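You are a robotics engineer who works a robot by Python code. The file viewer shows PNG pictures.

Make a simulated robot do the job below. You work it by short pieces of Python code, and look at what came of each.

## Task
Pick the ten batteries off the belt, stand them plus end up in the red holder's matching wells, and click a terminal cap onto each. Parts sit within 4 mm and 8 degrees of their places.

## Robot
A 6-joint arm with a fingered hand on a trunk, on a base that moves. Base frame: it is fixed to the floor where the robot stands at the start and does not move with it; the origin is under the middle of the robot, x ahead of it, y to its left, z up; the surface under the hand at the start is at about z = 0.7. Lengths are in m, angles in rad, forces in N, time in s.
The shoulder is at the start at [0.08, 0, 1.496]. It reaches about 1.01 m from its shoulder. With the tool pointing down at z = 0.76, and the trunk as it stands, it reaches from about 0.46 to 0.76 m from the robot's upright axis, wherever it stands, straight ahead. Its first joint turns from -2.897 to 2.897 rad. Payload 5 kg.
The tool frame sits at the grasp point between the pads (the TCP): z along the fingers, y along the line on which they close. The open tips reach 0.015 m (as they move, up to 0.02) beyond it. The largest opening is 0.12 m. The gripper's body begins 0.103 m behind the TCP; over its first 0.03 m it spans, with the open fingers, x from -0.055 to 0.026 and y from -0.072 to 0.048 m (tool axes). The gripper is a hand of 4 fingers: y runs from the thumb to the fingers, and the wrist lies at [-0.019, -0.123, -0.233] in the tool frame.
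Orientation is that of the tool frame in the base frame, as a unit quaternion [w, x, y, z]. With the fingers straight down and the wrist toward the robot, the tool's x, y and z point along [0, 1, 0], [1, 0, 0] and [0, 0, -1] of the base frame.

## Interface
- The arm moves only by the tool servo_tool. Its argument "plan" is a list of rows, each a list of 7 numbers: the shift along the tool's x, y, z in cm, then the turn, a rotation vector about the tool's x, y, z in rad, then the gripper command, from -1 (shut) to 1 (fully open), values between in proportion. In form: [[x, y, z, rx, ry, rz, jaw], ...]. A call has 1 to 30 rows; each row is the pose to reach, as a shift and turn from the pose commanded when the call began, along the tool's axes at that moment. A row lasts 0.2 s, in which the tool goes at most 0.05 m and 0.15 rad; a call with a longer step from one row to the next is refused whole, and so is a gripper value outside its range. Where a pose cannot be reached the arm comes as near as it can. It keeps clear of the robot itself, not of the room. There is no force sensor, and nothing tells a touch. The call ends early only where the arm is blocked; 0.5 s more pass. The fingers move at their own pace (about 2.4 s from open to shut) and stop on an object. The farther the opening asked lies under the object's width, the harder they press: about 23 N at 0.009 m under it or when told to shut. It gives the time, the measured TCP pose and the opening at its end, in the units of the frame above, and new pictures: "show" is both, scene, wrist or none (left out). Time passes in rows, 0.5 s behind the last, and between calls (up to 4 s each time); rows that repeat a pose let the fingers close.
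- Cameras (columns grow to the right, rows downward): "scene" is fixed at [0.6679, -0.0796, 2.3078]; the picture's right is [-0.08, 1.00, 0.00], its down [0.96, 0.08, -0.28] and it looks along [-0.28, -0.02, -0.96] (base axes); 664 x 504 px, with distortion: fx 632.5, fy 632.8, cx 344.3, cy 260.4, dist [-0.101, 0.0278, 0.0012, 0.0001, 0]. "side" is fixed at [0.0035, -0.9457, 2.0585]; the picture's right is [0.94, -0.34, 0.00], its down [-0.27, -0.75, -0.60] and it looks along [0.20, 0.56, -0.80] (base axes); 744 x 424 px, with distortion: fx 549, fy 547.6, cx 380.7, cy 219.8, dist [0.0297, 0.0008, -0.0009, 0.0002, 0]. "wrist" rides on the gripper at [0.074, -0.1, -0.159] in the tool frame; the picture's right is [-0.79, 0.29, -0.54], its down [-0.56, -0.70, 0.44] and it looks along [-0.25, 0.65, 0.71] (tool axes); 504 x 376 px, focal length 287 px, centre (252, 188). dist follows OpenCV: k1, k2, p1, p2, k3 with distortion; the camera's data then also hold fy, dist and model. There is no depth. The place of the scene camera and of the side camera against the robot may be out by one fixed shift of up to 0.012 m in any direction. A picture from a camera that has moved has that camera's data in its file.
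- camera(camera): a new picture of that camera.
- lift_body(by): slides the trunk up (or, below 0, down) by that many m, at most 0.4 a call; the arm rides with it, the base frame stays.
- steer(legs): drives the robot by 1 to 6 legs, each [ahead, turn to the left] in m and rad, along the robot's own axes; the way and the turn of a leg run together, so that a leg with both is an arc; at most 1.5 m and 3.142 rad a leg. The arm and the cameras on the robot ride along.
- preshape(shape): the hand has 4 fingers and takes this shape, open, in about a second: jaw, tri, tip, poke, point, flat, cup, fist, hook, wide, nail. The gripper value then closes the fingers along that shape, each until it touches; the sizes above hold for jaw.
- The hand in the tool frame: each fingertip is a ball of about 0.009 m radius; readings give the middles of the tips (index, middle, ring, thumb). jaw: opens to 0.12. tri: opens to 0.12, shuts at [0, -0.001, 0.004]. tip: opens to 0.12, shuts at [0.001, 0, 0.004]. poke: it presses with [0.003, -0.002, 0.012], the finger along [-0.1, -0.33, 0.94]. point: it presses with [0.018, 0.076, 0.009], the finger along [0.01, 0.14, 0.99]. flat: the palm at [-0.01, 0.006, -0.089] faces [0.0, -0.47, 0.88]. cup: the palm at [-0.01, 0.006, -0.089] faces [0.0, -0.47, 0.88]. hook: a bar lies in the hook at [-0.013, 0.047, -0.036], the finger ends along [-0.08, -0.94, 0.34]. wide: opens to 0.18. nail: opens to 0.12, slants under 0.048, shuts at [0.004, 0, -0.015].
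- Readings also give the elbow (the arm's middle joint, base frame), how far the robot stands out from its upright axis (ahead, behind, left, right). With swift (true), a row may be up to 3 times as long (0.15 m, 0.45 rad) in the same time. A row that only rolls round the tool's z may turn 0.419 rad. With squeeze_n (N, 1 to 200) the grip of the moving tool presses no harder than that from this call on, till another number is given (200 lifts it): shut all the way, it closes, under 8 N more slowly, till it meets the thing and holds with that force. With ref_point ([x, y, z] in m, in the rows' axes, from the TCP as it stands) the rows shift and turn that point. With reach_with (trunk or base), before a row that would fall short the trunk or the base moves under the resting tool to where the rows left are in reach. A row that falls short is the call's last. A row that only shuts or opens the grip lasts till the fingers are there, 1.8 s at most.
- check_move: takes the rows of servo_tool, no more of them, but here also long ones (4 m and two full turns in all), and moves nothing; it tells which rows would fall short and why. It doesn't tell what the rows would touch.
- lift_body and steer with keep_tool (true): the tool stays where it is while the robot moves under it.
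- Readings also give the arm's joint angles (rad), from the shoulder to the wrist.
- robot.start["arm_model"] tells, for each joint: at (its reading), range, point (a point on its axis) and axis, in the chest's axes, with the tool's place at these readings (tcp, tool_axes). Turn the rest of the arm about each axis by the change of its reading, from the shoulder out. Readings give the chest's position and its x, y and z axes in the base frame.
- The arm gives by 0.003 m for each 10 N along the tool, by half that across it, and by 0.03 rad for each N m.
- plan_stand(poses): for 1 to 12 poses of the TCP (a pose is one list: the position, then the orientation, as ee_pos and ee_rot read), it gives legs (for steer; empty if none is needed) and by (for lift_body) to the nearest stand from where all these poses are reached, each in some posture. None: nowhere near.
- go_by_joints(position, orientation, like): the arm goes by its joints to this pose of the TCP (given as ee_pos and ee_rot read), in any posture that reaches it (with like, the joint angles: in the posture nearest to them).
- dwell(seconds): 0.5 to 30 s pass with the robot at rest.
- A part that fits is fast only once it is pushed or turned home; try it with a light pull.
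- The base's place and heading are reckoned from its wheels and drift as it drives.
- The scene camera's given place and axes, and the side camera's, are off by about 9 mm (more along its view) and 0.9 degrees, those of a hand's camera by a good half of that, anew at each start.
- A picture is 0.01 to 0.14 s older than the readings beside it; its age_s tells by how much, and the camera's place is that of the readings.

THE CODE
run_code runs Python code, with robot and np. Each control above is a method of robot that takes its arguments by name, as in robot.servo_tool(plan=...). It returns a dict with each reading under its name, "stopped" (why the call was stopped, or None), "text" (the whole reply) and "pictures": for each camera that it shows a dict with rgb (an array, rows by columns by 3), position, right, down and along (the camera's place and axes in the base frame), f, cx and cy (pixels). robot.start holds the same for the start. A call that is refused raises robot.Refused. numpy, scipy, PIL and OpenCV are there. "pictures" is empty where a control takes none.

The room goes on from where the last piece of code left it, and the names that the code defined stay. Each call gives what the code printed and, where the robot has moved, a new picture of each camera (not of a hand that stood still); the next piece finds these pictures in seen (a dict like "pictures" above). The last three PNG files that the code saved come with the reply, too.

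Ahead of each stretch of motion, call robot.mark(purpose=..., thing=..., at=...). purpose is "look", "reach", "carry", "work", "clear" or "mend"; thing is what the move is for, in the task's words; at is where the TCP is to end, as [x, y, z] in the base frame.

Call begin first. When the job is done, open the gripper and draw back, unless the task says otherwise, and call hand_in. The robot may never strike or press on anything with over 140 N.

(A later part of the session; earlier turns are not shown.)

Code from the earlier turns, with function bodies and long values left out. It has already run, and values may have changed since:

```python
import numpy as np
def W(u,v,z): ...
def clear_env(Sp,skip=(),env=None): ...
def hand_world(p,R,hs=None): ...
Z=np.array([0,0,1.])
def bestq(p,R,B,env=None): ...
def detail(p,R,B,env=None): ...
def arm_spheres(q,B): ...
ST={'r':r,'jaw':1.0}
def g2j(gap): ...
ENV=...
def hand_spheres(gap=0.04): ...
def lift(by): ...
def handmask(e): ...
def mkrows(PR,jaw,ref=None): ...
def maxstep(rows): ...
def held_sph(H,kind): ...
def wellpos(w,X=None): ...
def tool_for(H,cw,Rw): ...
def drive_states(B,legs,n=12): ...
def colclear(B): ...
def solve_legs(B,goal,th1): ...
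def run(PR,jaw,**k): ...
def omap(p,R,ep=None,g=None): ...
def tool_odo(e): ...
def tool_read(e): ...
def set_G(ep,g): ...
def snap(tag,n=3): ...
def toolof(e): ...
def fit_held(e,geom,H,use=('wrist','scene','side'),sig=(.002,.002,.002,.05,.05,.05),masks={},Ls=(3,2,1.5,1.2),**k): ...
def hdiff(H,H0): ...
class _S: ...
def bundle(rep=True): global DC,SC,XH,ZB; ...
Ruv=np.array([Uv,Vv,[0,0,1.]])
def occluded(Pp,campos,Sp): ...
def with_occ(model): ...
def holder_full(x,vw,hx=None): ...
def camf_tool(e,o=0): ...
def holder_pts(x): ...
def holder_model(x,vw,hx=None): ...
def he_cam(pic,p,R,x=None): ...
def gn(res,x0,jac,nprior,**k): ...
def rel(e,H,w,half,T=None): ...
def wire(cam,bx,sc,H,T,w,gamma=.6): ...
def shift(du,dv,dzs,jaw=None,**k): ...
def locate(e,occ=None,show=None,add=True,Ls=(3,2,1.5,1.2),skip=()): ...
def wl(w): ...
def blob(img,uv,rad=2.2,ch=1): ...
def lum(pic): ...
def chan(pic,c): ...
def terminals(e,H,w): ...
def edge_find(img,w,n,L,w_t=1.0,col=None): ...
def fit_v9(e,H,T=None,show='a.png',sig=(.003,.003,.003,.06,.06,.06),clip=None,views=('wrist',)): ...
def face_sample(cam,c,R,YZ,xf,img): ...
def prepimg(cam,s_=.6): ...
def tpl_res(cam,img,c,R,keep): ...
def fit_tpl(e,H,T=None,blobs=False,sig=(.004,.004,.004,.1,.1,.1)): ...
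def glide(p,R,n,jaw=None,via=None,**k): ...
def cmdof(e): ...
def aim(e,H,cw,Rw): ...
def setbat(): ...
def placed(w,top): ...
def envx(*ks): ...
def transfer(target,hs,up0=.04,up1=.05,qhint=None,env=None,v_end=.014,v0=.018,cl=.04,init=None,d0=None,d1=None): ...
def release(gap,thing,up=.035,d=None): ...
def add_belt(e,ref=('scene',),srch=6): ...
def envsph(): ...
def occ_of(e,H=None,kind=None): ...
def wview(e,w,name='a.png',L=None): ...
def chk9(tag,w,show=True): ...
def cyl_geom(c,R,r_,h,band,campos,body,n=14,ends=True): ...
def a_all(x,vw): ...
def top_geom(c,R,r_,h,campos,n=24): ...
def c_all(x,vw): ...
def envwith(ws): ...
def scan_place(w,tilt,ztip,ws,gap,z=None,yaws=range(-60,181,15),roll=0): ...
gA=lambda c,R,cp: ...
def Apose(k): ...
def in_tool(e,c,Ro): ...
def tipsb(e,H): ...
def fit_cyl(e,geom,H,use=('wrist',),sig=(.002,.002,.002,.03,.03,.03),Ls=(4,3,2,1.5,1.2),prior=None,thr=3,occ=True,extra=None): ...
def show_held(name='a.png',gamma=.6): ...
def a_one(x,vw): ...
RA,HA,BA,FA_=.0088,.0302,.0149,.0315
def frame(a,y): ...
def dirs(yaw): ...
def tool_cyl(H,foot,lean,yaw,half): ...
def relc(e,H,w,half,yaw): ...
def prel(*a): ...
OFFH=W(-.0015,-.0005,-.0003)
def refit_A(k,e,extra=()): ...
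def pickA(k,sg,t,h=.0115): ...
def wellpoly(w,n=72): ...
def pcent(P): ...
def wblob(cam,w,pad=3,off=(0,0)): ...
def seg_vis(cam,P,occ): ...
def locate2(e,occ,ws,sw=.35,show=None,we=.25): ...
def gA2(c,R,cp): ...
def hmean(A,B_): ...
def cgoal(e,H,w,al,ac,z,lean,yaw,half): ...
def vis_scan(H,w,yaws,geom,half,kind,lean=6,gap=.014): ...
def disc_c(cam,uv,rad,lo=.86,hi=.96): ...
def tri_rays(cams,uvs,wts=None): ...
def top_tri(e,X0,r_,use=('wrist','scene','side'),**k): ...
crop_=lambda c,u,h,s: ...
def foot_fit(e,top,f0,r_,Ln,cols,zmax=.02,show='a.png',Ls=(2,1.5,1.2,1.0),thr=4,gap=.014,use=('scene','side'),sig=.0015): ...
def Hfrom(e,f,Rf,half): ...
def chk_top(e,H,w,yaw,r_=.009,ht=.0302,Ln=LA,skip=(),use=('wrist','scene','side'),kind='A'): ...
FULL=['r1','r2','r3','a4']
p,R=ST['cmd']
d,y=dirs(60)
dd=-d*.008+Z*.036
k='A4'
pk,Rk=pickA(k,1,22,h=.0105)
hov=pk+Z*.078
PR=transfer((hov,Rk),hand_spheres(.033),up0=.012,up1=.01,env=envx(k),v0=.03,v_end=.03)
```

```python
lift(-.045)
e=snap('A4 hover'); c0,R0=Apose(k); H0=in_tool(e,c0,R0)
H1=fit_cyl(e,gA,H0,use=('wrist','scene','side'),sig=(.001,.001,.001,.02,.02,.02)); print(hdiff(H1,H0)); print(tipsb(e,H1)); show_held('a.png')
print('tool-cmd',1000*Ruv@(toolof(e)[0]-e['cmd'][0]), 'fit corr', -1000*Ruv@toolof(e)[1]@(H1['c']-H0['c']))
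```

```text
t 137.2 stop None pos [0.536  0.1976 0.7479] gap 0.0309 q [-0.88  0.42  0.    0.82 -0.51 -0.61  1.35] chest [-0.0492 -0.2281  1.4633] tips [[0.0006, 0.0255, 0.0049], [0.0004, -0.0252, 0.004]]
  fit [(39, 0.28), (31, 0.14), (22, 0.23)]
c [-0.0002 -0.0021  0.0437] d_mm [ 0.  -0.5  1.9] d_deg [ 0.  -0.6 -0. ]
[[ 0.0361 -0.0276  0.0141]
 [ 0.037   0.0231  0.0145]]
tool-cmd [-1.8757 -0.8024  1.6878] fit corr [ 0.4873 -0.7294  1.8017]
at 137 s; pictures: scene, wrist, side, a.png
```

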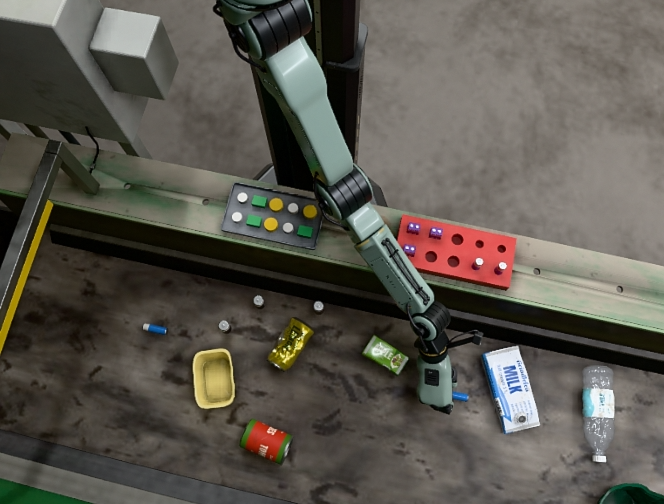

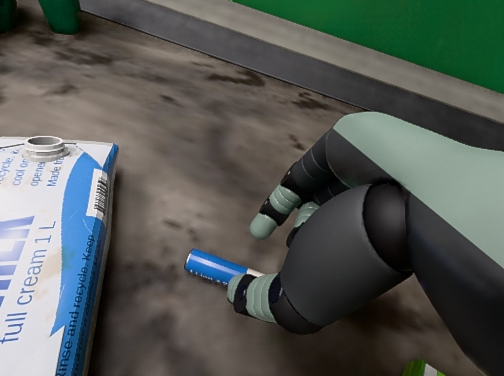

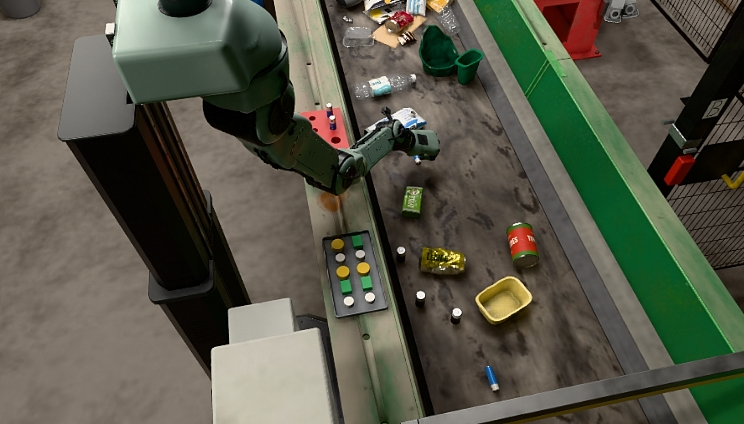

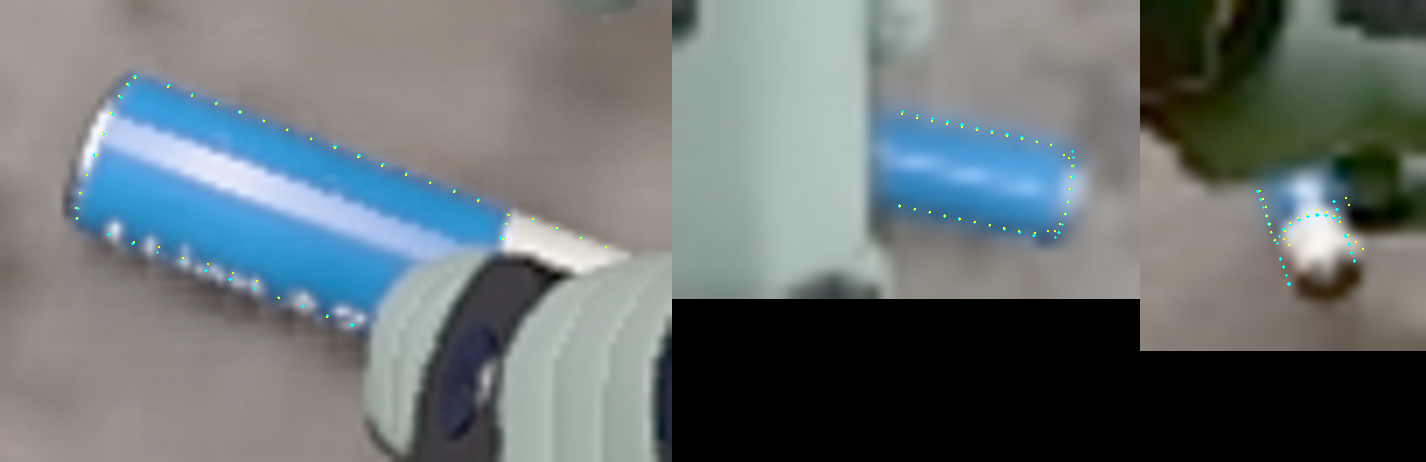

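```python
def grab_A(pk2,Rk,dzs,well):
    r=run([(pk2+Z*dz,Rk) for dz in dzs],g2j(.031)); e0=snap('down')
    c0,R0=Apose(k); H0=in_tool(e0,c0,R0); H1=fit_cyl(e0,gA,H0,use=('wrist','scene','side'),sig=(.001,.001,.001,.02,.02,.02)); tb=tipsb(e0,H1); print(hdiff(H1,H0)); print(tb)
    if np.abs(tb[:,0]).mean()>.0045: print('too high'); return H1,e0
    r=run([(pk2,Rk)],-1,squeeze_n=14)
    robot.mark(purpose='carry',thing='blue battery',at=list(map(float,wellpos(well)+[0,0,.05])))
    r=run([(pk2+Z*dz,Rk) for dz in (0,.003,.009,.018,.028)],-1)
    e=snap('lifted'); H=fit_cyl(e,gA,H1,use=('wrist','scene','side')); print(hdiff(H,H1)); print(tipsb(e,H)); show_held('a.png'); return H,e
H,e=grab_A(pk+W(-.0008,0,-.0015),Rk,(.026,.015,.006,.0015,0),'a3')
```

```text
t 138.3 stop None pos [0.5352 0.1967 0.716 ] gap 0.0315 q [-0.88  0.51  0.    0.54 -0.68 -0.45  1.55] chest [-0.0494 -0.2276  1.4636] tips [[0.0006, 0.0255, 0.0049], [-0.0001, -0.0248, 0.0034]]
 err mm [-1.  -1.5  4.5] deg [0.07 0.16 0.  ]
  fit [(46, 0.11), (35, 0.09), (0, 0)]
c [ 0.0117 -0.0014  0.0128] d_mm [-0.  -0.3  0.6] d_deg [ 0.1 -0.1 -0.3]
[[ 0.003  -0.0268  0.0135]
 [ 0.0043  0.0235  0.0144]]
t 139.0 stop None pos [0.5337 0.1981 0.7164] gap 0.0180 q [-0.88  0.51  0.    0.54 -0.67 -0.45  1.54] chest [-0.0505 -0.2289  1.4638] tips [[0.0015, 0.0173, 0.0047], [0.0002, -0.0237, 0.0045]]
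 err mm [-2.5 -0.1  4.9] deg [0.26 0.47 0.07]
t 140.5 stop None pos [0.5348 0.1975 0.7395] gap 0.0115 q [-0.88  0.43  0.    0.78 -0.54 -0.58  1.38] chest [-0.0492 -0.2277  1.4635] tips [[0.0014, 0.0123, 0.0051], [0.0001, -0.0195, 0.004]]
 err mm [-1.4 -0.7 -0. ] deg [-0.01  0.12 -0.17]
  fit [(43, 0.29), (33, 0.48), (2, 0.24)]
c [ 0.0105 -0.0043  0.0113] d_mm [-1.3 -2.8 -1.4] d_deg [ 1.  -1.3 -2.5]
[[ 0.0021 -0.016   0.0117]
 [ 0.0027  0.0159  0.0116]]
at 140 s; pictures: scene, wrist, side, a.png
```

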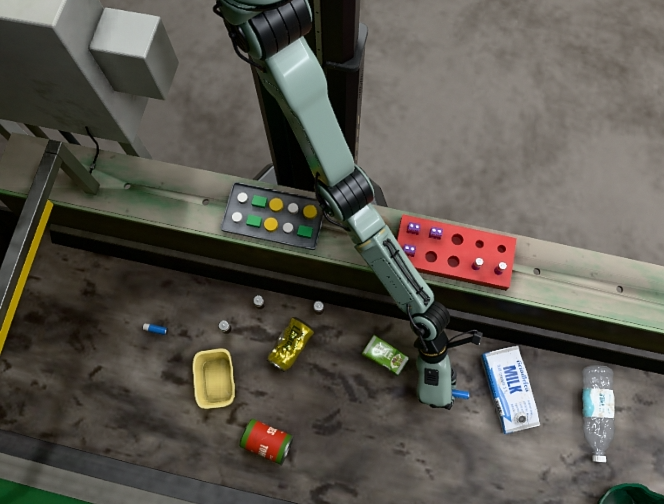

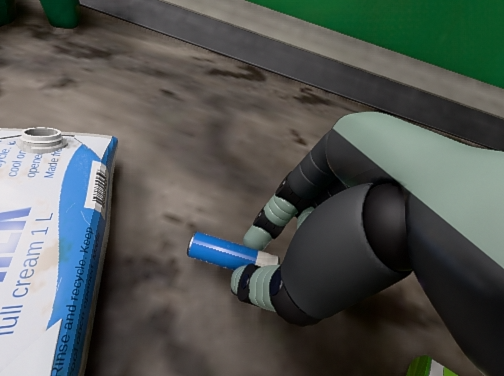

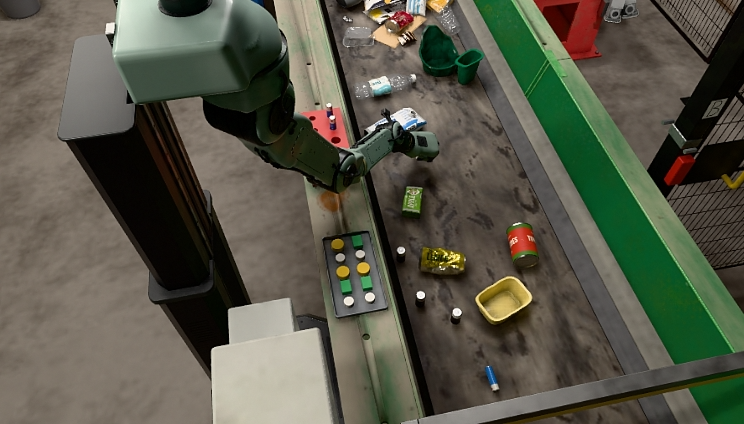

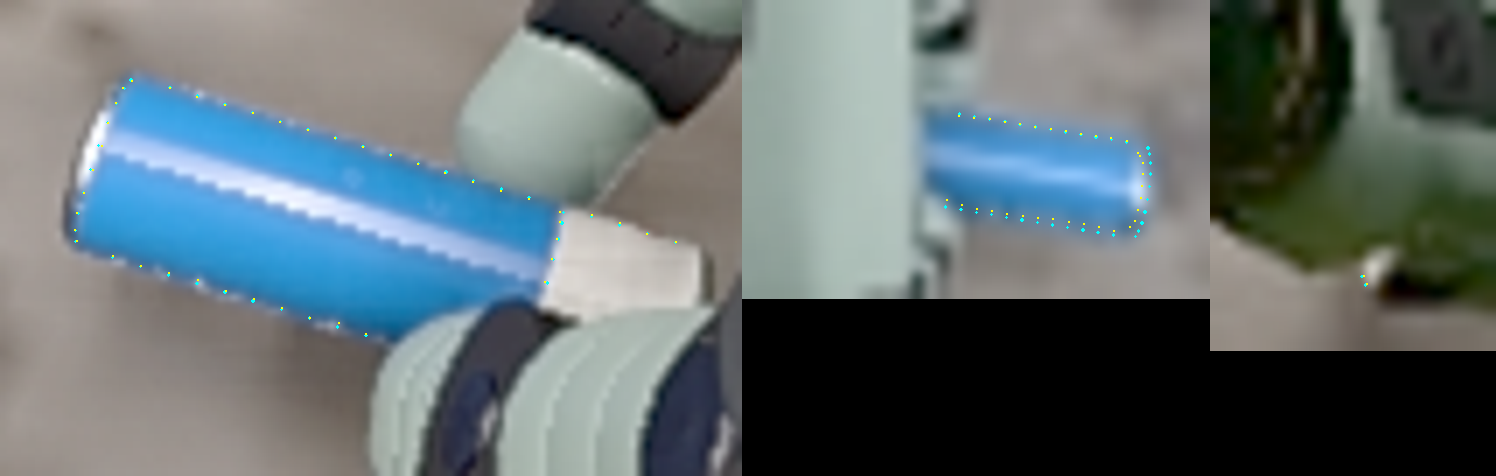

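```python
ENV.pop('A4',None); HELD=H
vis_scan(H,'a3',range(90,136,10),gA,FA_,'A')
yaw=115; w='a3'; d,y=dirs(yaw)
pt,Rt=tool_cyl(H,wellpos(w)-d*.0015+Z*.006,7,yaw,FA_); pt=pt-OFFH
hs=np.r_[hand_spheres(.016),held_sph(H,'A')]
PR=transfer((pt,Rt),hs,up0=.03,up1=.055,v0=.03); print(len(PR))
```

```text
90 sc 1.12 [-1.76  0.08  0.    1.75 -1.05 -1.2  -0.09] scene,side,wrist low/all ['15/43', '19/42', '19/43'] clr 0.013
100 sc 1.33 [-1.72 -0.01  0.    1.85 -0.92 -1.03 -0.23] scene,side,wrist low/all ['14/42', '18/36', '19/43'] clr 0.013
110 sc 1.44 [-1.64 -0.08  0.    1.93 -0.74 -0.85 -0.43] scene,side,wrist low/all ['13/40', '17/33', '19/43'] clr 0.013
120 sc 1.43 [-1.54 -0.14  0.    1.98 -0.44 -0.7  -0.75] scene,side,wrist low/all ['13/41', '14/29', '19/43'] clr 0.013
130 sc 1.34 [-1.42 -0.17  0.    2.01  0.   -0.64 -1.2 ] scene,side,wrist low/all ['13/43', '5/21', '19/43'] clr 0.013
  q goal [-1.58 -0.11  0.    1.97 -0.57 -0.79 -0.6 ] cost 0.26 rows 26 arm (0.027, 'in_r2', 12, 0) hand (0.003, 'holder', 54, 25) col 0.048 jm 0.49 q4min 0.83 |q6|min 0.61
  mid-path rows 80 arm (0.033, 'in_r2', 12, 0) hand (0.037, 'in_a4', 54, 74) col 0.048 jm 0.47 q4min 0.96 |q6|min 0.70
26
at 140 s; pictures: none, as the robot has not moved
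```

```python
r=run(PR,-1)
e=snap('A4 hover'); H0=H
locate(e,occ_of(e,H,'A'),show='c.png',skip=tuple(FULL),add=False)
locate2(e,occ_of(e,H,'A'),['a1','a3','c2','c3'])
H=fit_cyl(e,gA,H0,use=('wrist','scene','side')); print(hdiff(H,H0)); print(prel(e,H,w,FA_,yaw)); show_held('a.png'); wview(e,w,'b.png')
p_,R_=toolof(e); X0=p_+R_@(H['c']+H['R'][:,2]*.0303)
X,rs,ar,cs,us=top_tri(e,X0,.009,use=('scene','side')); print('top',np.round(1000*np.array([d,y,Z])@(X-X0),1),rs,ar)
```

```text
t 146.0 stop None pos [0.2119 0.2727 0.9848] gap 0.0095 q [-1.58 -0.11  0.    1.96 -0.58 -0.79 -0.59] chest [-0.0494 -0.2276  1.4635] tips [[0.0014, 0.0123, 0.0051], [0.001, -0.0189, 0.0036]]
 err mm [-1.5  0.6  2.1] deg [-0.01  0.05 -0.21]
  locate n 148 corr mm [-0.5 -0.5  0.8] [ 1.  -0.4  2. ] sd [0.14 0.13 0.09] tool-cmd [-1.2 -0.5  1.8]
  locate2 ['a1'] res px [0.1 0. ] corr [-0.2 -0.2  0.6] [ 0.1 -0.3 -0. ] sd [0.41 0.32 0.25] tool-cmd [-0.9 -0.2  1.6]
  fit [(38, 0.65), (23, 0.21), (21, 0.35)]
c [ 0.0111 -0.0035  0.0125] d_mm [0.6 0.8 1.2] d_deg [-1.  -0.5  2.2]
foot along,across,z mm [0.1 2.1 6.8] lean [ 6.5 -2.4]
top [ 0.8 -0.2  0.5] [array([ 0.01, -0.02]), array([0.03, 0.01])] [(30.7, 247.3), (11.4, 240.0)]
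at 146 s; pictures: scene, wrist, side, c.png, a.png, b.png
```

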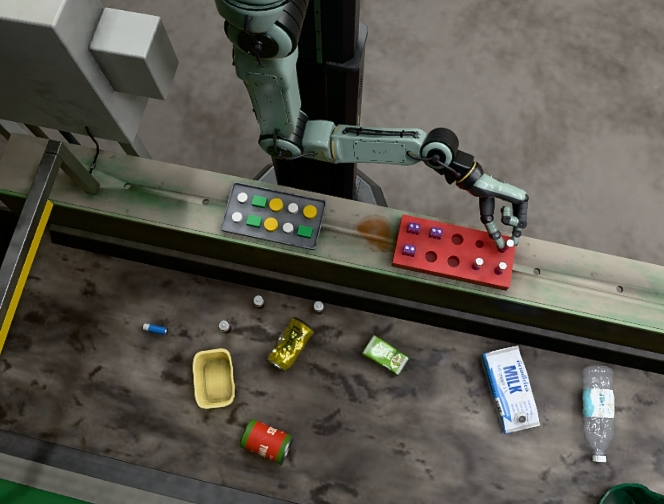

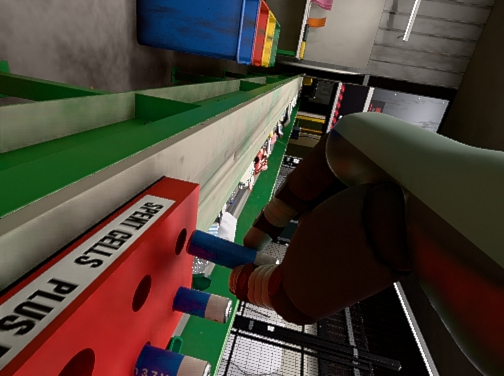

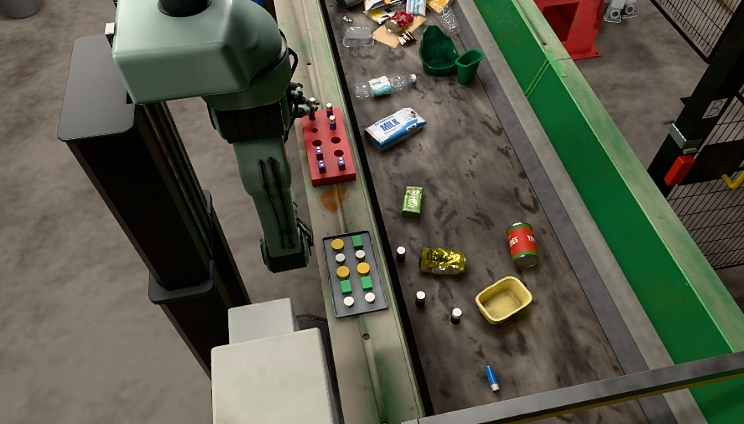

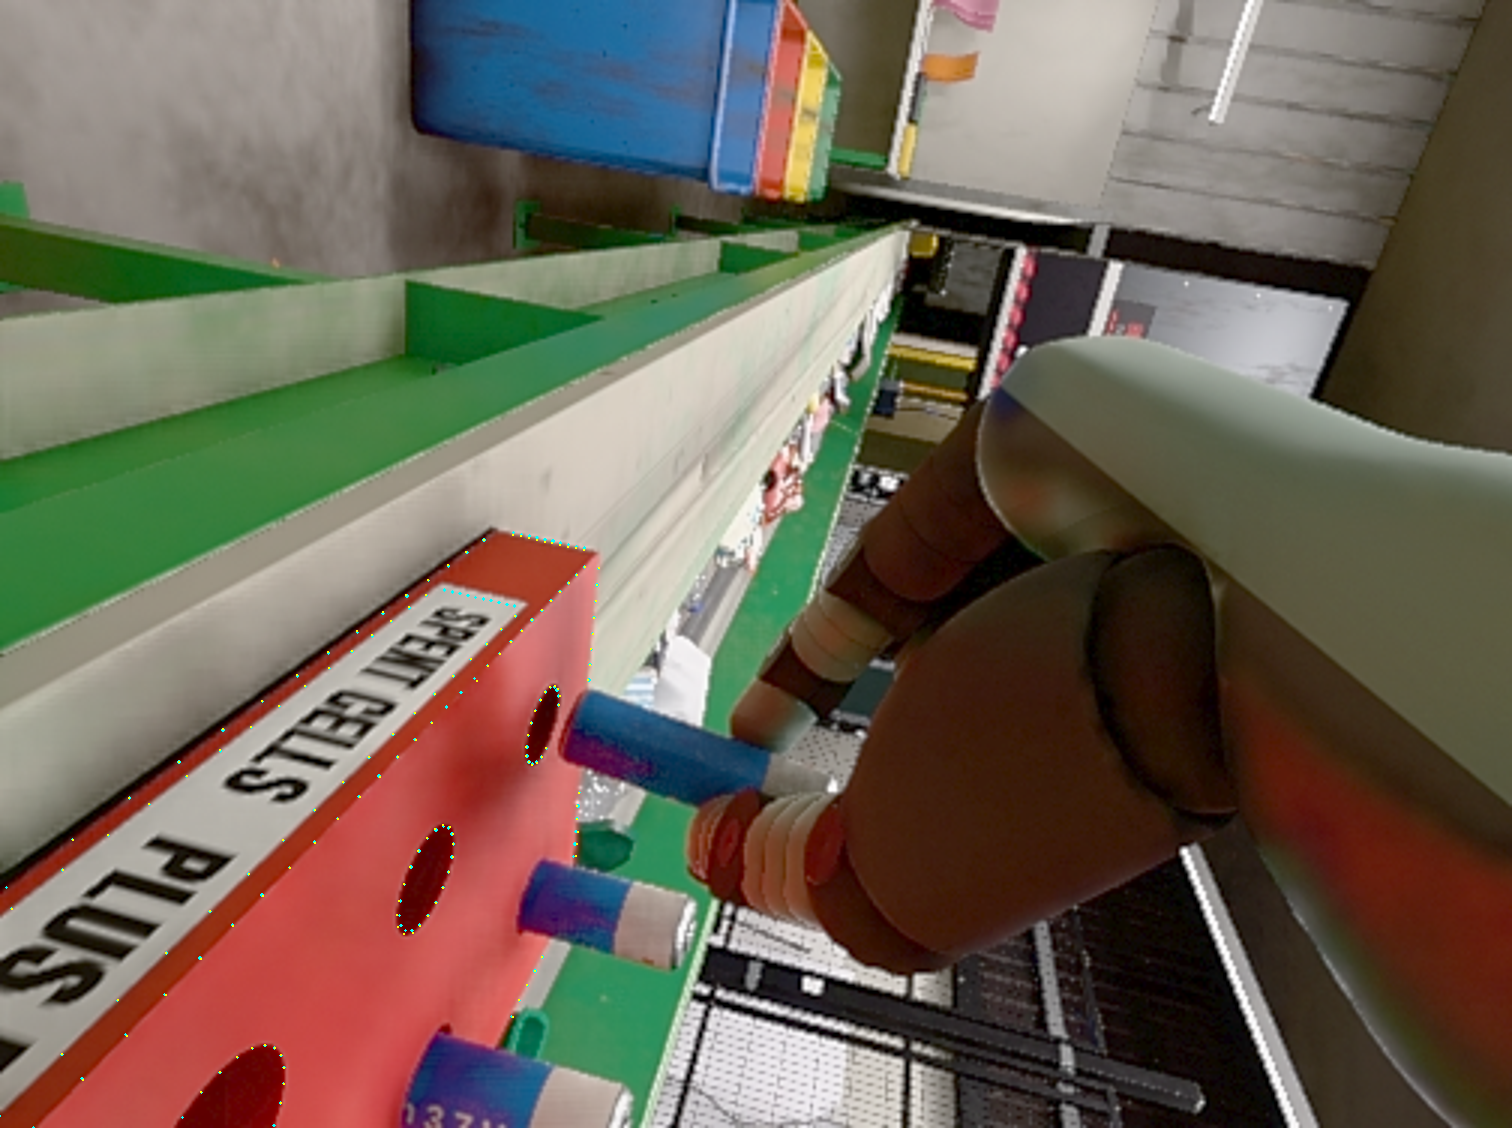

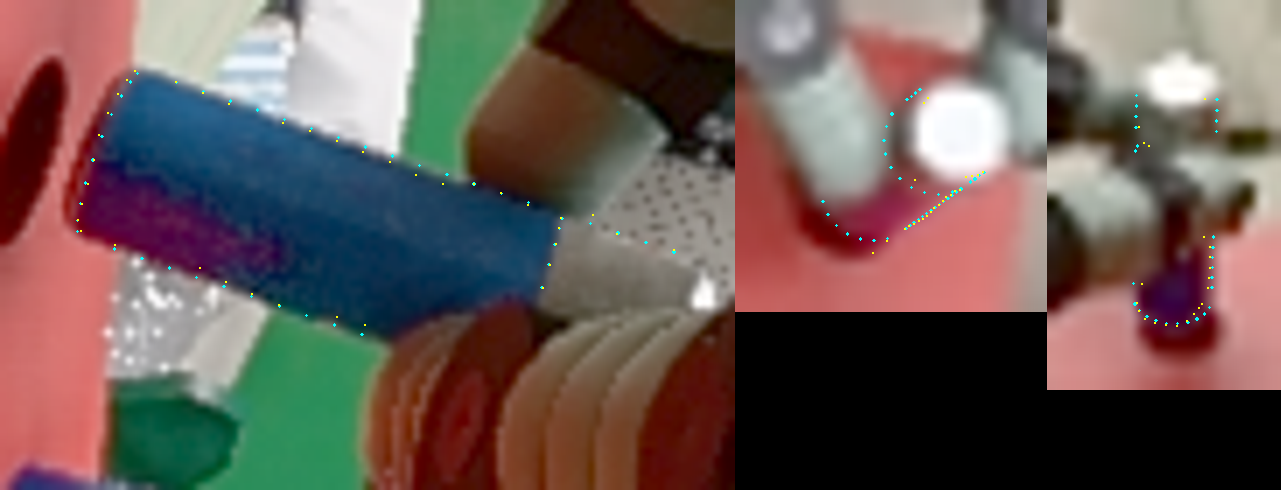

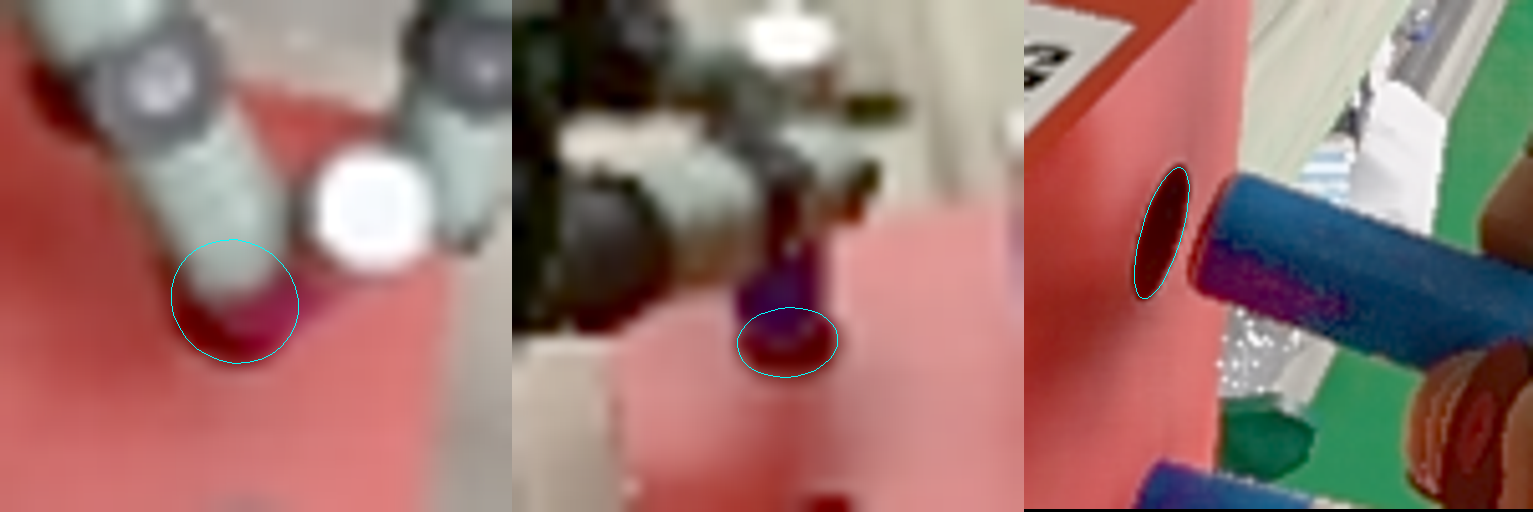

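```python
H=dict(c=H['c']+toolof(e)[1].T@(d*.0004+Z*.0003),R=H['R'])
SEQ=[(-1.3,0,3.8,7),(-1.5,0,1.5,7),(-1.5,0,-.7,7),(.2,0,-1.1,7),(1.2,0,-2.0,6),(.8,0,-3.8,4),(.2,0,-6.5,1.5)]
PR=[cgoal(e,H,w,*s,yaw,.0312) for s in SEQ]; eh=e; Hh=H
r=run(PR,-1)
e=snap('A4 in 6'); X=chk_top(e,H,w,yaw,use=('scene','side')); wview(e,w,'b.png')
```

```text
t 147.8 stop None pos [0.2083 0.2714 0.9686] gap 0.0104 q [-1.62 -0.12  0.    1.9  -0.73 -0.73 -0.52] chest [-0.0493 -0.2276  1.4635] tips [[0.0025, 0.0107, 0.0051], [0.0007, -0.0199, 0.0036]]
 err mm [-0.9  0.8  0.3] deg [-0.05  0.1  -0.09]
  locate n 137 corr mm [-0.7 -1.   0.3] [0.5 2.6 1.9] sd [0.15 0.15 0.07] tool-cmd [-0.9 -1.   0.7]
  top - expected [ 0.9 -0.   1. ] top rel well [ 2.4 -0.7 54.9] foot z ~-6.8 [ 0.   -0.    0.01  0.  ]
at 148 s; pictures: scene, wrist, side, b.png
```

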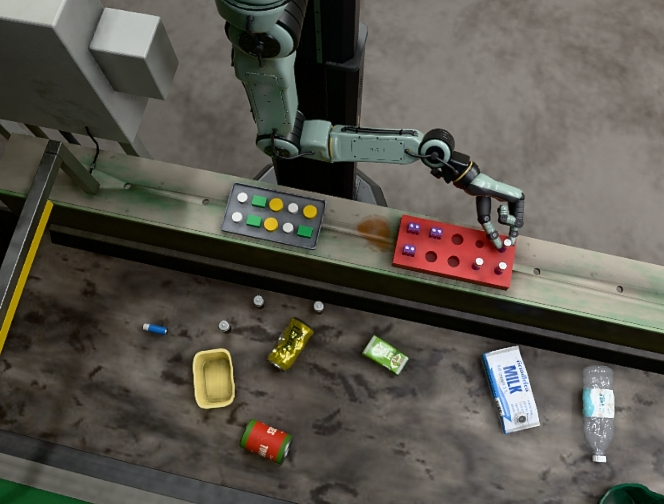

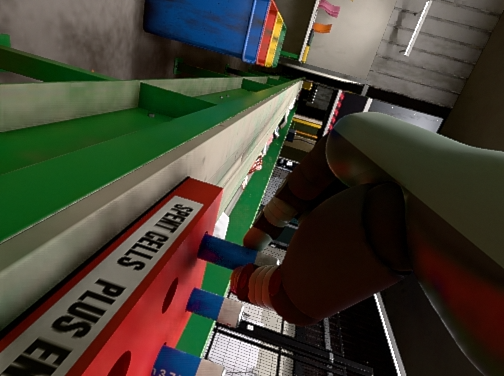

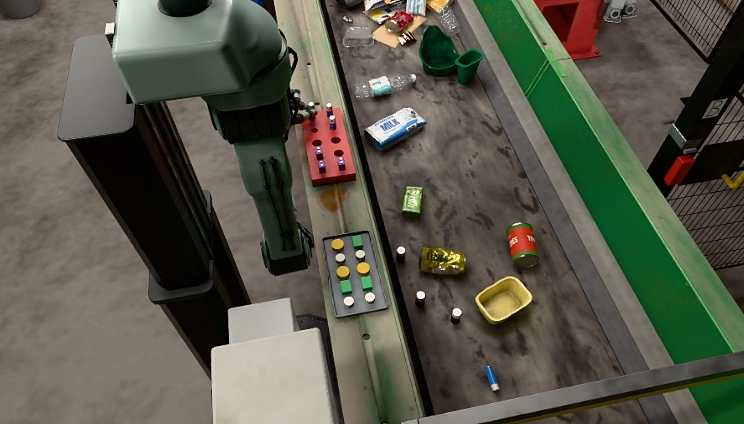

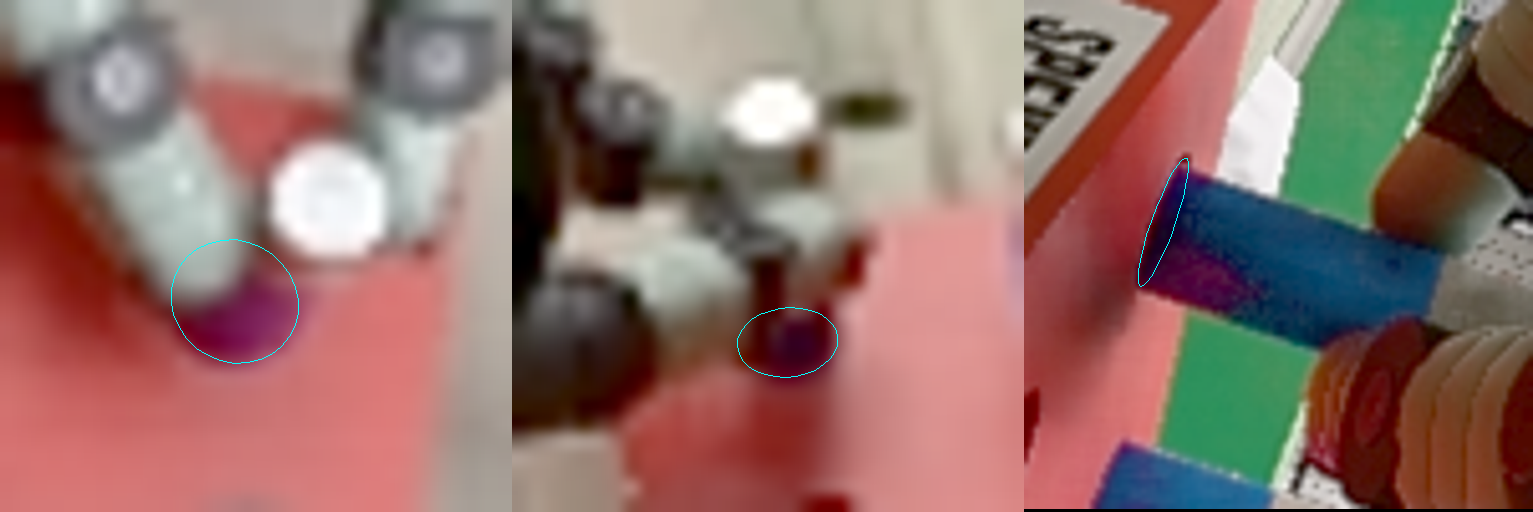

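```python
SEQ2=[(0,.3,-9.5,.7),(-.3,.5,-13.5,.2),(-.3,.5,-17,0),(-.3,.5,-19,0)]
r=run([cgoal(eh,Hh,w,*s,yaw,.0312) for s in SEQ2],-1)
e=snap('A4 down'); p_,R_=toolof(e); X,rs,ar,cs,us=top_tri(e,wellpos(w)+Z*.043,.009,use=('scene','side')); print('top',np.round(1000*np.array([d,y,Z])@(X-wellpos(w)),1),rs)
assert X[2]-wellpos(w)[2]<.0455
release(.031,'blue battery',d=-d*.012+Z*.032); placed(w,.975); FULL.append(w)
k='A1'; pk,Rk=pickA(k,1,20,h=.011); hov=pk+Z*.028; print(detail(pk,Rk,ST['base']))
PR=transfer((hov,Rk),hand_spheres(.033),up0=.015,up1=.02,env=envx(k),v0=.03,v_end=.022); print(len(PR))
```

```text
t 148.9 stop None pos [0.2056 0.27   0.9556] gap 0.0103 q [-1.64 -0.13  0.    1.85 -0.81 -0.7  -0.45] chest [-0.0493 -0.2277  1.4635] tips [[0.0025, 0.0107, 0.0051], [0.0007, -0.0199, 0.0036]]
 err mm [-1.8 -0.5 -0. ] deg [-0.38  0.1  -0.18]
top [ 0.5  0.8 41.4] [array([ 0.03, -0.05]), array([0.07, 0.03])]
t 151.2 stop None pos [0.1938 0.2677 0.989 ] gap 0.0286 q [-1.67 -0.13  0.    1.95 -0.76 -0.79 -0.52] chest [-0.0493 -0.2278  1.4635] tips [[0.0013, 0.0261, 0.0055], [0.0019, -0.0268, 0.0037]]
 err mm [-2.2  0.8  1.4] deg [-0.38  0.1  -0.18]
sc 0.75 z 1.46 q [ 0.87  0.44  0.    0.68  0.82 -1.06 -1.15] env 0.030 ledge/6 col 0.097
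  q goal [ 0.87  0.38  0.    0.88  0.77 -1.16 -1.04] cost 0.78 rows 28 arm (0.039, 'ledge', 6, 27) hand (0.012, 'in_a3', 9, 0) col 0.028 jm 0.27 q4min 0.88 |q6|min 0.81
  mid-path rows 80 arm (0.049, 'ledge', 6, 79) hand (0.02, 'in_a3', 9, 1) col 0.028 jm 0.27 q4min 0.98 |q6|min 0.82
28
at 151 s; pictures: scene, wrist, side
```

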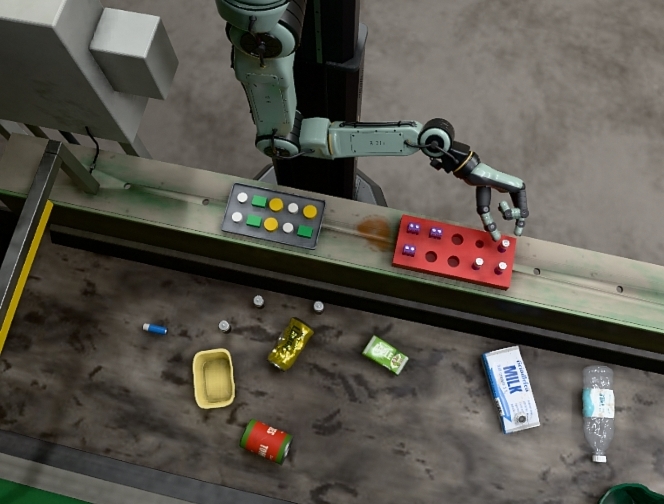

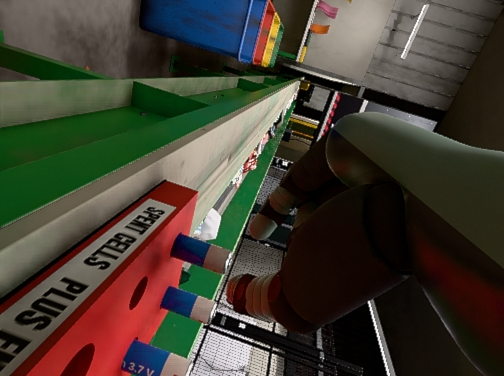

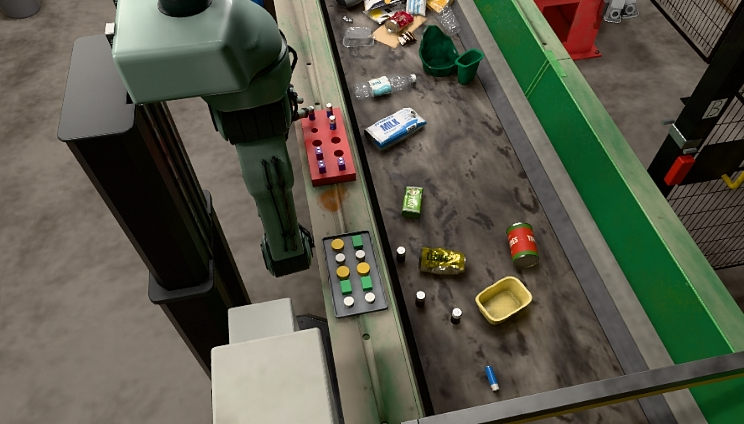

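```python
q_=bestq(pk,Rk,ST['base'])[1]
for n in ('cab','cbox','gantry','gpost','curtain','tray'): print(n,clear_env(np.r_[arm_spheres(q_,ST['base']),hand_world(pk,Rk,hand_spheres(.03))],env={n:ENV[n]}))
eA3=snap('a3 placed')
robot.mark(purpose='reach',thing='blue battery',at=list(map(float,pk)))
r=run(PR,g2j(.031))
e=snap('A1 hover'); c0,R0=Apose(k); H0=in_tool(e,c0,R0)
H1=fit_cyl(e,gA,H0,use=('wrist','scene','side'),sig=(.001,.001,.001,.02,.02,.02)); print(hdiff(H1,H0)); print(tipsb(e,H1)); show_held('a.png')
print('tool-cmd',1000*Ruv@(toolof(e)[0]-e['cmd'][0]), 'fit corr', -1000*Ruv@toolof(e)[1]@(H1['c']-H0['c']))
```

```text
cab (0.15073381491607793, 'cab', 10)
cbox (0.07294003832276866, 'cbox', 5)
gantry (0.10321026780345137, 'gantry', 8)
gpost (0.08123003101182057, 'gpost', 6)
curtain (0.059041893514837726, 'curtain', 6)
tray (0.09693159508329688, 'tray', 9)
t 157.3 stop None pos [ 0.4337 -0.5751  0.745 ] gap 0.0286 q [ 0.88  0.38  0.    0.88  0.77 -1.16 -1.04] chest [-0.0493 -0.2282  1.4635] tips [[0.0013, 0.0261, 0.0055], [-0.0002, -0.0257, 0.0035]]
 err mm [-2.4 -1.   3.4] deg [ 0.23 -0.05 -0.08]
  fit [(38, 0.23), (53, 0.41), (12, 0.33)]
c [ 0.0017 -0.0015  0.0375] d_mm [-0.6 -0.  -1.5] d_deg [-0.  -0.2  0.1]
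[[ 0.0298 -0.0276  0.0116]
 [ 0.0311  0.0242  0.0136]]
tool-cmd [-2.0784 -1.2113  3.0203] fit corr [ 0.0312  1.0915 -1.205 ]
at 157 s; pictures: scene, wrist, side, a.png
```

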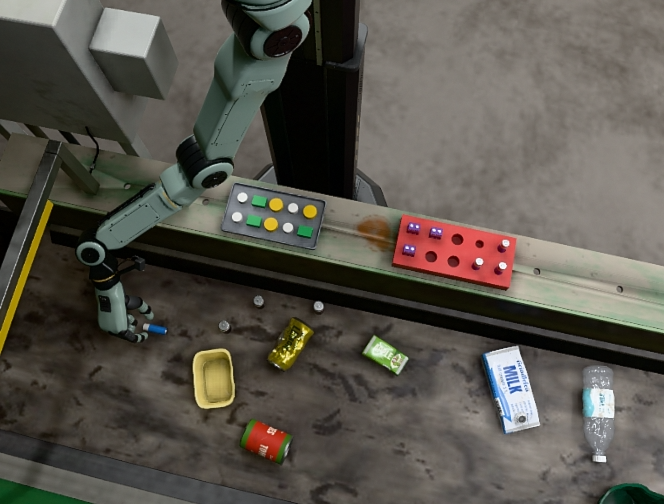

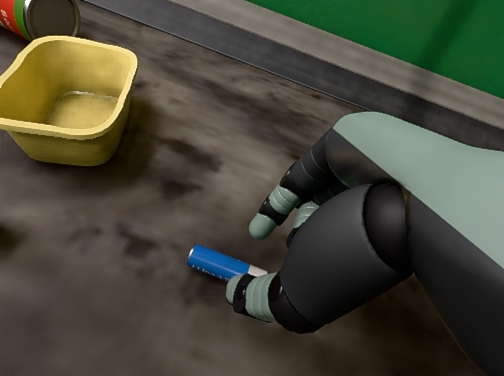

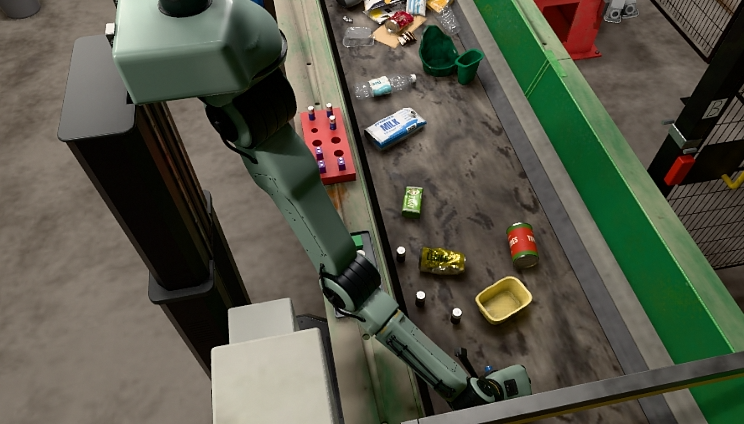

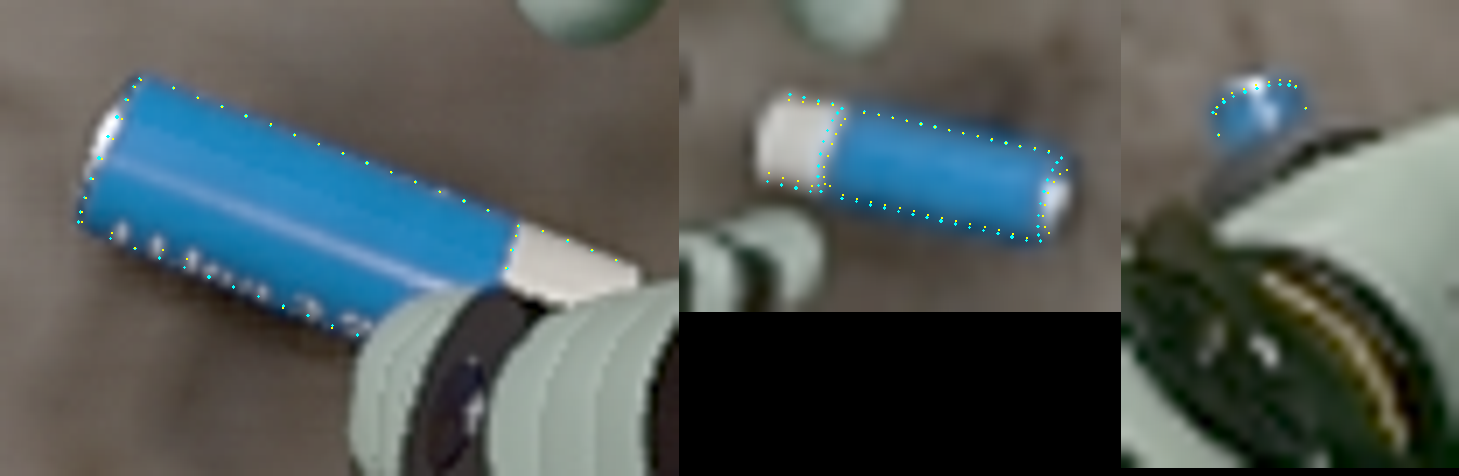

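```python
H,e=grab_A(pk+W(0,-.001,-.0003),Rk,(.021,.012,.005,.0012,0),'a1')
ENV.pop('A1',None); HELD=H
vis_scan(H,'a1',range(105,136,5),gA,FA_,'A')
```

```text
t 158.5 stop None pos [ 0.4332 -0.5757  0.7152] gap 0.0286 q [ 0.88  0.44  0.    0.68  0.82 -1.06 -1.15] chest [-0.0492 -0.2281  1.4635] tips [[0.0013, 0.0261, 0.0055], [-0.0002, -0.0257, 0.0035]]
 err mm [-2.8 -0.6  1.9] deg [ 0.14 -0.13 -0.1 ]
  fit [(48, 0.13), (54, 0.37), (20, 0.43)]
c [ 0.0122 -0.0011  0.0123] d_mm [-0.9 -0.3  0.1] d_deg [-0.1 -0.4  0.2]
[[ 0.0026 -0.0272  0.0125]
 [ 0.0039  0.0246  0.0147]]
t 160.0 stop None pos [ 0.433  -0.5755  0.7151] gap 0.0111 q [ 0.88  0.44  0.    0.68  0.82 -1.06 -1.15] chest [-0.0492 -0.228   1.4635] tips [[0.0022, 0.0131, 0.0054], [0.0008, -0.0172, 0.0026]]
 err mm [-3.  -0.4  1.8] deg [ 0.14 -0.13 -0.1 ]
t 161.5 stop None pos [ 0.4338 -0.5773  0.7441] gap 0.0106 q [ 0.88  0.38  0.    0.87  0.77 -1.16 -1.04] chest [-0.0493 -0.228   1.4635] tips [[0.0019, 0.0138, 0.0043], [-0.001, -0.0165, 0.0031]]
 err mm [-2.2 -2.2  2.8] deg [ 0.08 -0.03 -0.17]
  fit [(41, 0.16), (43, 0.45), (19, 0.12)]
c [ 0.0118 -0.0018  0.0125] d_mm [-0.4 -0.7  0.1] d_deg [ 1.4  0.1 -3.8]
[[ 0.0042 -0.0147  0.0131]
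 [ 0.0043  0.0157  0.0142]]
105 sc 1.60 [-1.73 -0.19  0.    1.99 -0.95 -0.93 -0.24] scene,side,wrist low/all ['14/41', '16/33', '19/45'] clr 0.009
110 sc 1.60 [-1.68 -0.23  0.    2.03 -0.86 -0.83 -0.34] scene,side,wrist low/all ['13/41', '16/33', '19/45'] clr 0.011
115 sc 1.53 [-1.62 -0.26  0.    2.06 -0.73 -0.72 -0.48] scene,side,wrist low/all ['13/41', '15/32', '19/45'] clr 0.013
120 sc 1.41 [-1.55 -0.29  0.    2.08 -0.54 -0.63 -0.66] scene,side,wrist low/all ['12/41', '13/29', '19/45'] clr 0.014
125 sc 1.25 [-1.48 -0.31  0.    2.09 -0.29 -0.56 -0.92] scene,side,wrist low/all ['12/42', '8/25', '19/45'] clr 0.010
130 sc 1.06 [-1.4  -0.32  0.    2.1   0.01 -0.53 -1.24] scene,side,wrist low/all ['11/42', '4/23', '19/45'] clr 0.007
135 sc 0.87 [-1.31 -0.32  0.    2.1   0.32 -0.56 -1.56] scene,side,wrist low/all ['11/42', '0/19', '19/45'] clr 0.005
at 161 s; pictures: scene, wrist, side, a.png
```

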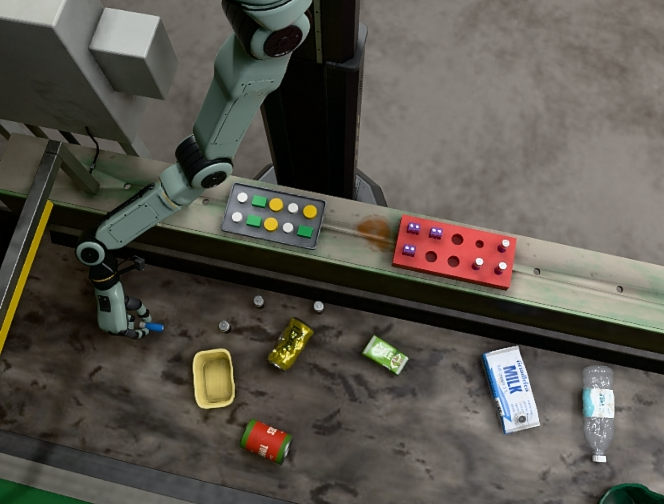

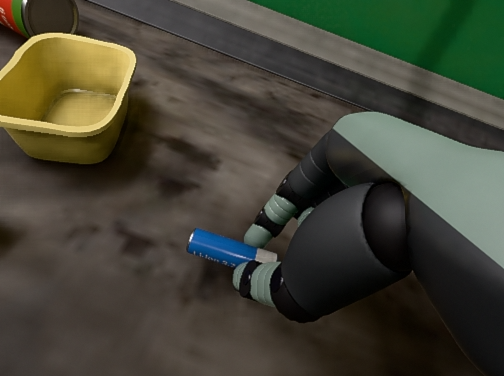

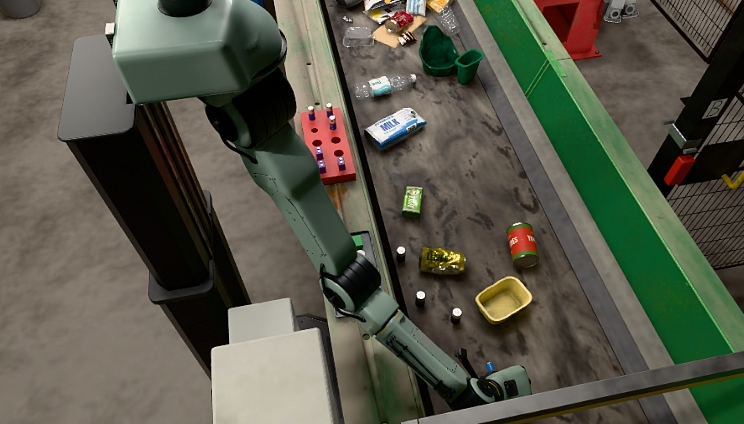

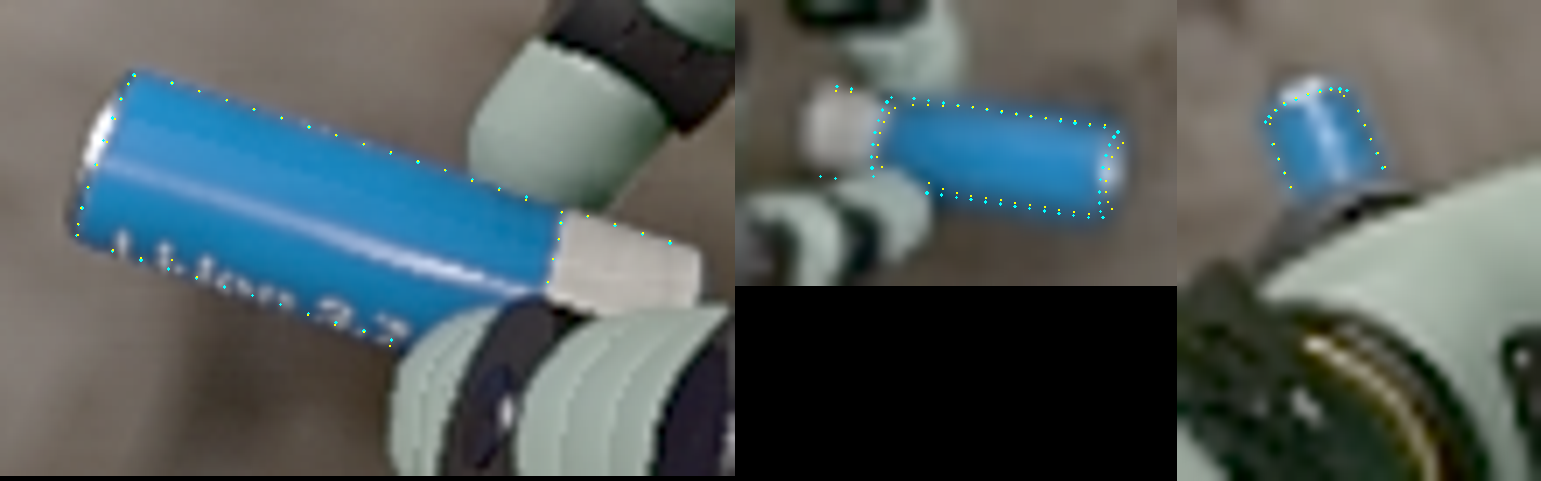

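```python
yaw=117; w='a1'; d,y=dirs(yaw)
pt,Rt=tool_cyl(H,wellpos(w)-d*.002-y*.001+Z*.005,7,yaw,FA_); pt=pt-OFFH
hs=np.r_[hand_spheres(.016),held_sph(H,'A')]
PR=transfer((pt,Rt),hs,up0=.03,up1=.05,v0=.03); print(len(PR))
def path_min(PR,hs,env=None,skip=('belt','holder')): return min((clear_env(hand_world(p,R,hs),env=env,skip=skip)+(i,) for i,(p,R) in enumerate(PR)),key=lambda t:t[0])
print(path_min(PR,hs)); assert path_min(PR,hs)[0]>.008
r=run(PR,-1)
e=snap('A1 hover'); H0=H
locate(e,occ_of(e,H,'A'),skip=tuple(FULL),add=False)
locate2(e,occ_of(e,H,'A'),['a1','c2','c3','c1'])
H=fit_cyl(e,gA,H0,use=('wrist','scene','side')); print(hdiff(H,H0)); print(prel(e,H,w,FA_,yaw)); show_held('a.png'); wview(e,w,'b.png')
p_,R_=toolof(e); X0=p_+R_@(H['c']+H['R'][:,2]*.0303)
X,rs,ar,cs,us=top_tri(e,X0,.009,use=('scene','side')); print('top',np.round(1000*np.array([d,y,Z])@(X-X0),1),rs,ar)
```

```text
q goal [-1.59 -0.27  0.    2.08 -0.62 -0.69 -0.57] cost 0.69 rows 30 arm (0.043, 'ledge', 6, 0) hand (0.002, 'holder', 54, 29) col 0.027 jm 0.22 q4min 0.91 |q6|min 0.69
  mid-path rows 80 arm (0.054, 'curtain', 6, 0) hand (0.021, 'in_a2', 54, 76) col 0.027 jm 0.22 q4min 1.03 |q6|min 0.82
30
(0.019023816515400596, 'in_a3', 10, 29)
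t 167.7 stop None pos [0.2051 0.2162 0.983 ] gap 0.0109 q [-1.58 -0.28  0.    2.07 -0.63 -0.69 -0.56] chest [-0.0493 -0.2278  1.4635] tips [[0.002, 0.0129, 0.0053], [0.0007, -0.0163, 0.003]]
 err mm [-1.1 -0.2 -0. ] deg [-0.16 -0.28 -0.03]
  locate n 197 corr mm [-0.  -0.5  0.4] [0.  0.9 0.2] sd [0.14 0.17 0.08] tool-cmd [-0.4 -1.2  0.3]
  locate2 ['c2'] res px [0.1 0.2] corr [ 0.  -0.5  0.3] [-0.3  0.1 -0. ] sd [0.38 0.37 0.21] tool-cmd [-0.4 -1.2  0.2]
  fit [(31, 0.5), (37, 0.95), (23, 0.65)]
c [0.0131 0.0004 0.0109] d_mm [ 1.3  2.2 -1.5] d_deg [ 0.9 -1.2 -2.6]
foot along,across,z mm [-2.5 -1.6  5.2] lean [5.7 2.9]
top [ 2.4 -4.4  0.9] [array([ 0.01, -0.02]), array([0.02, 0.01])] [(30.8, 247.0), (11.6, 240.0)]
at 168 s; pictures: scene, wrist, side, a.png, b.png
```

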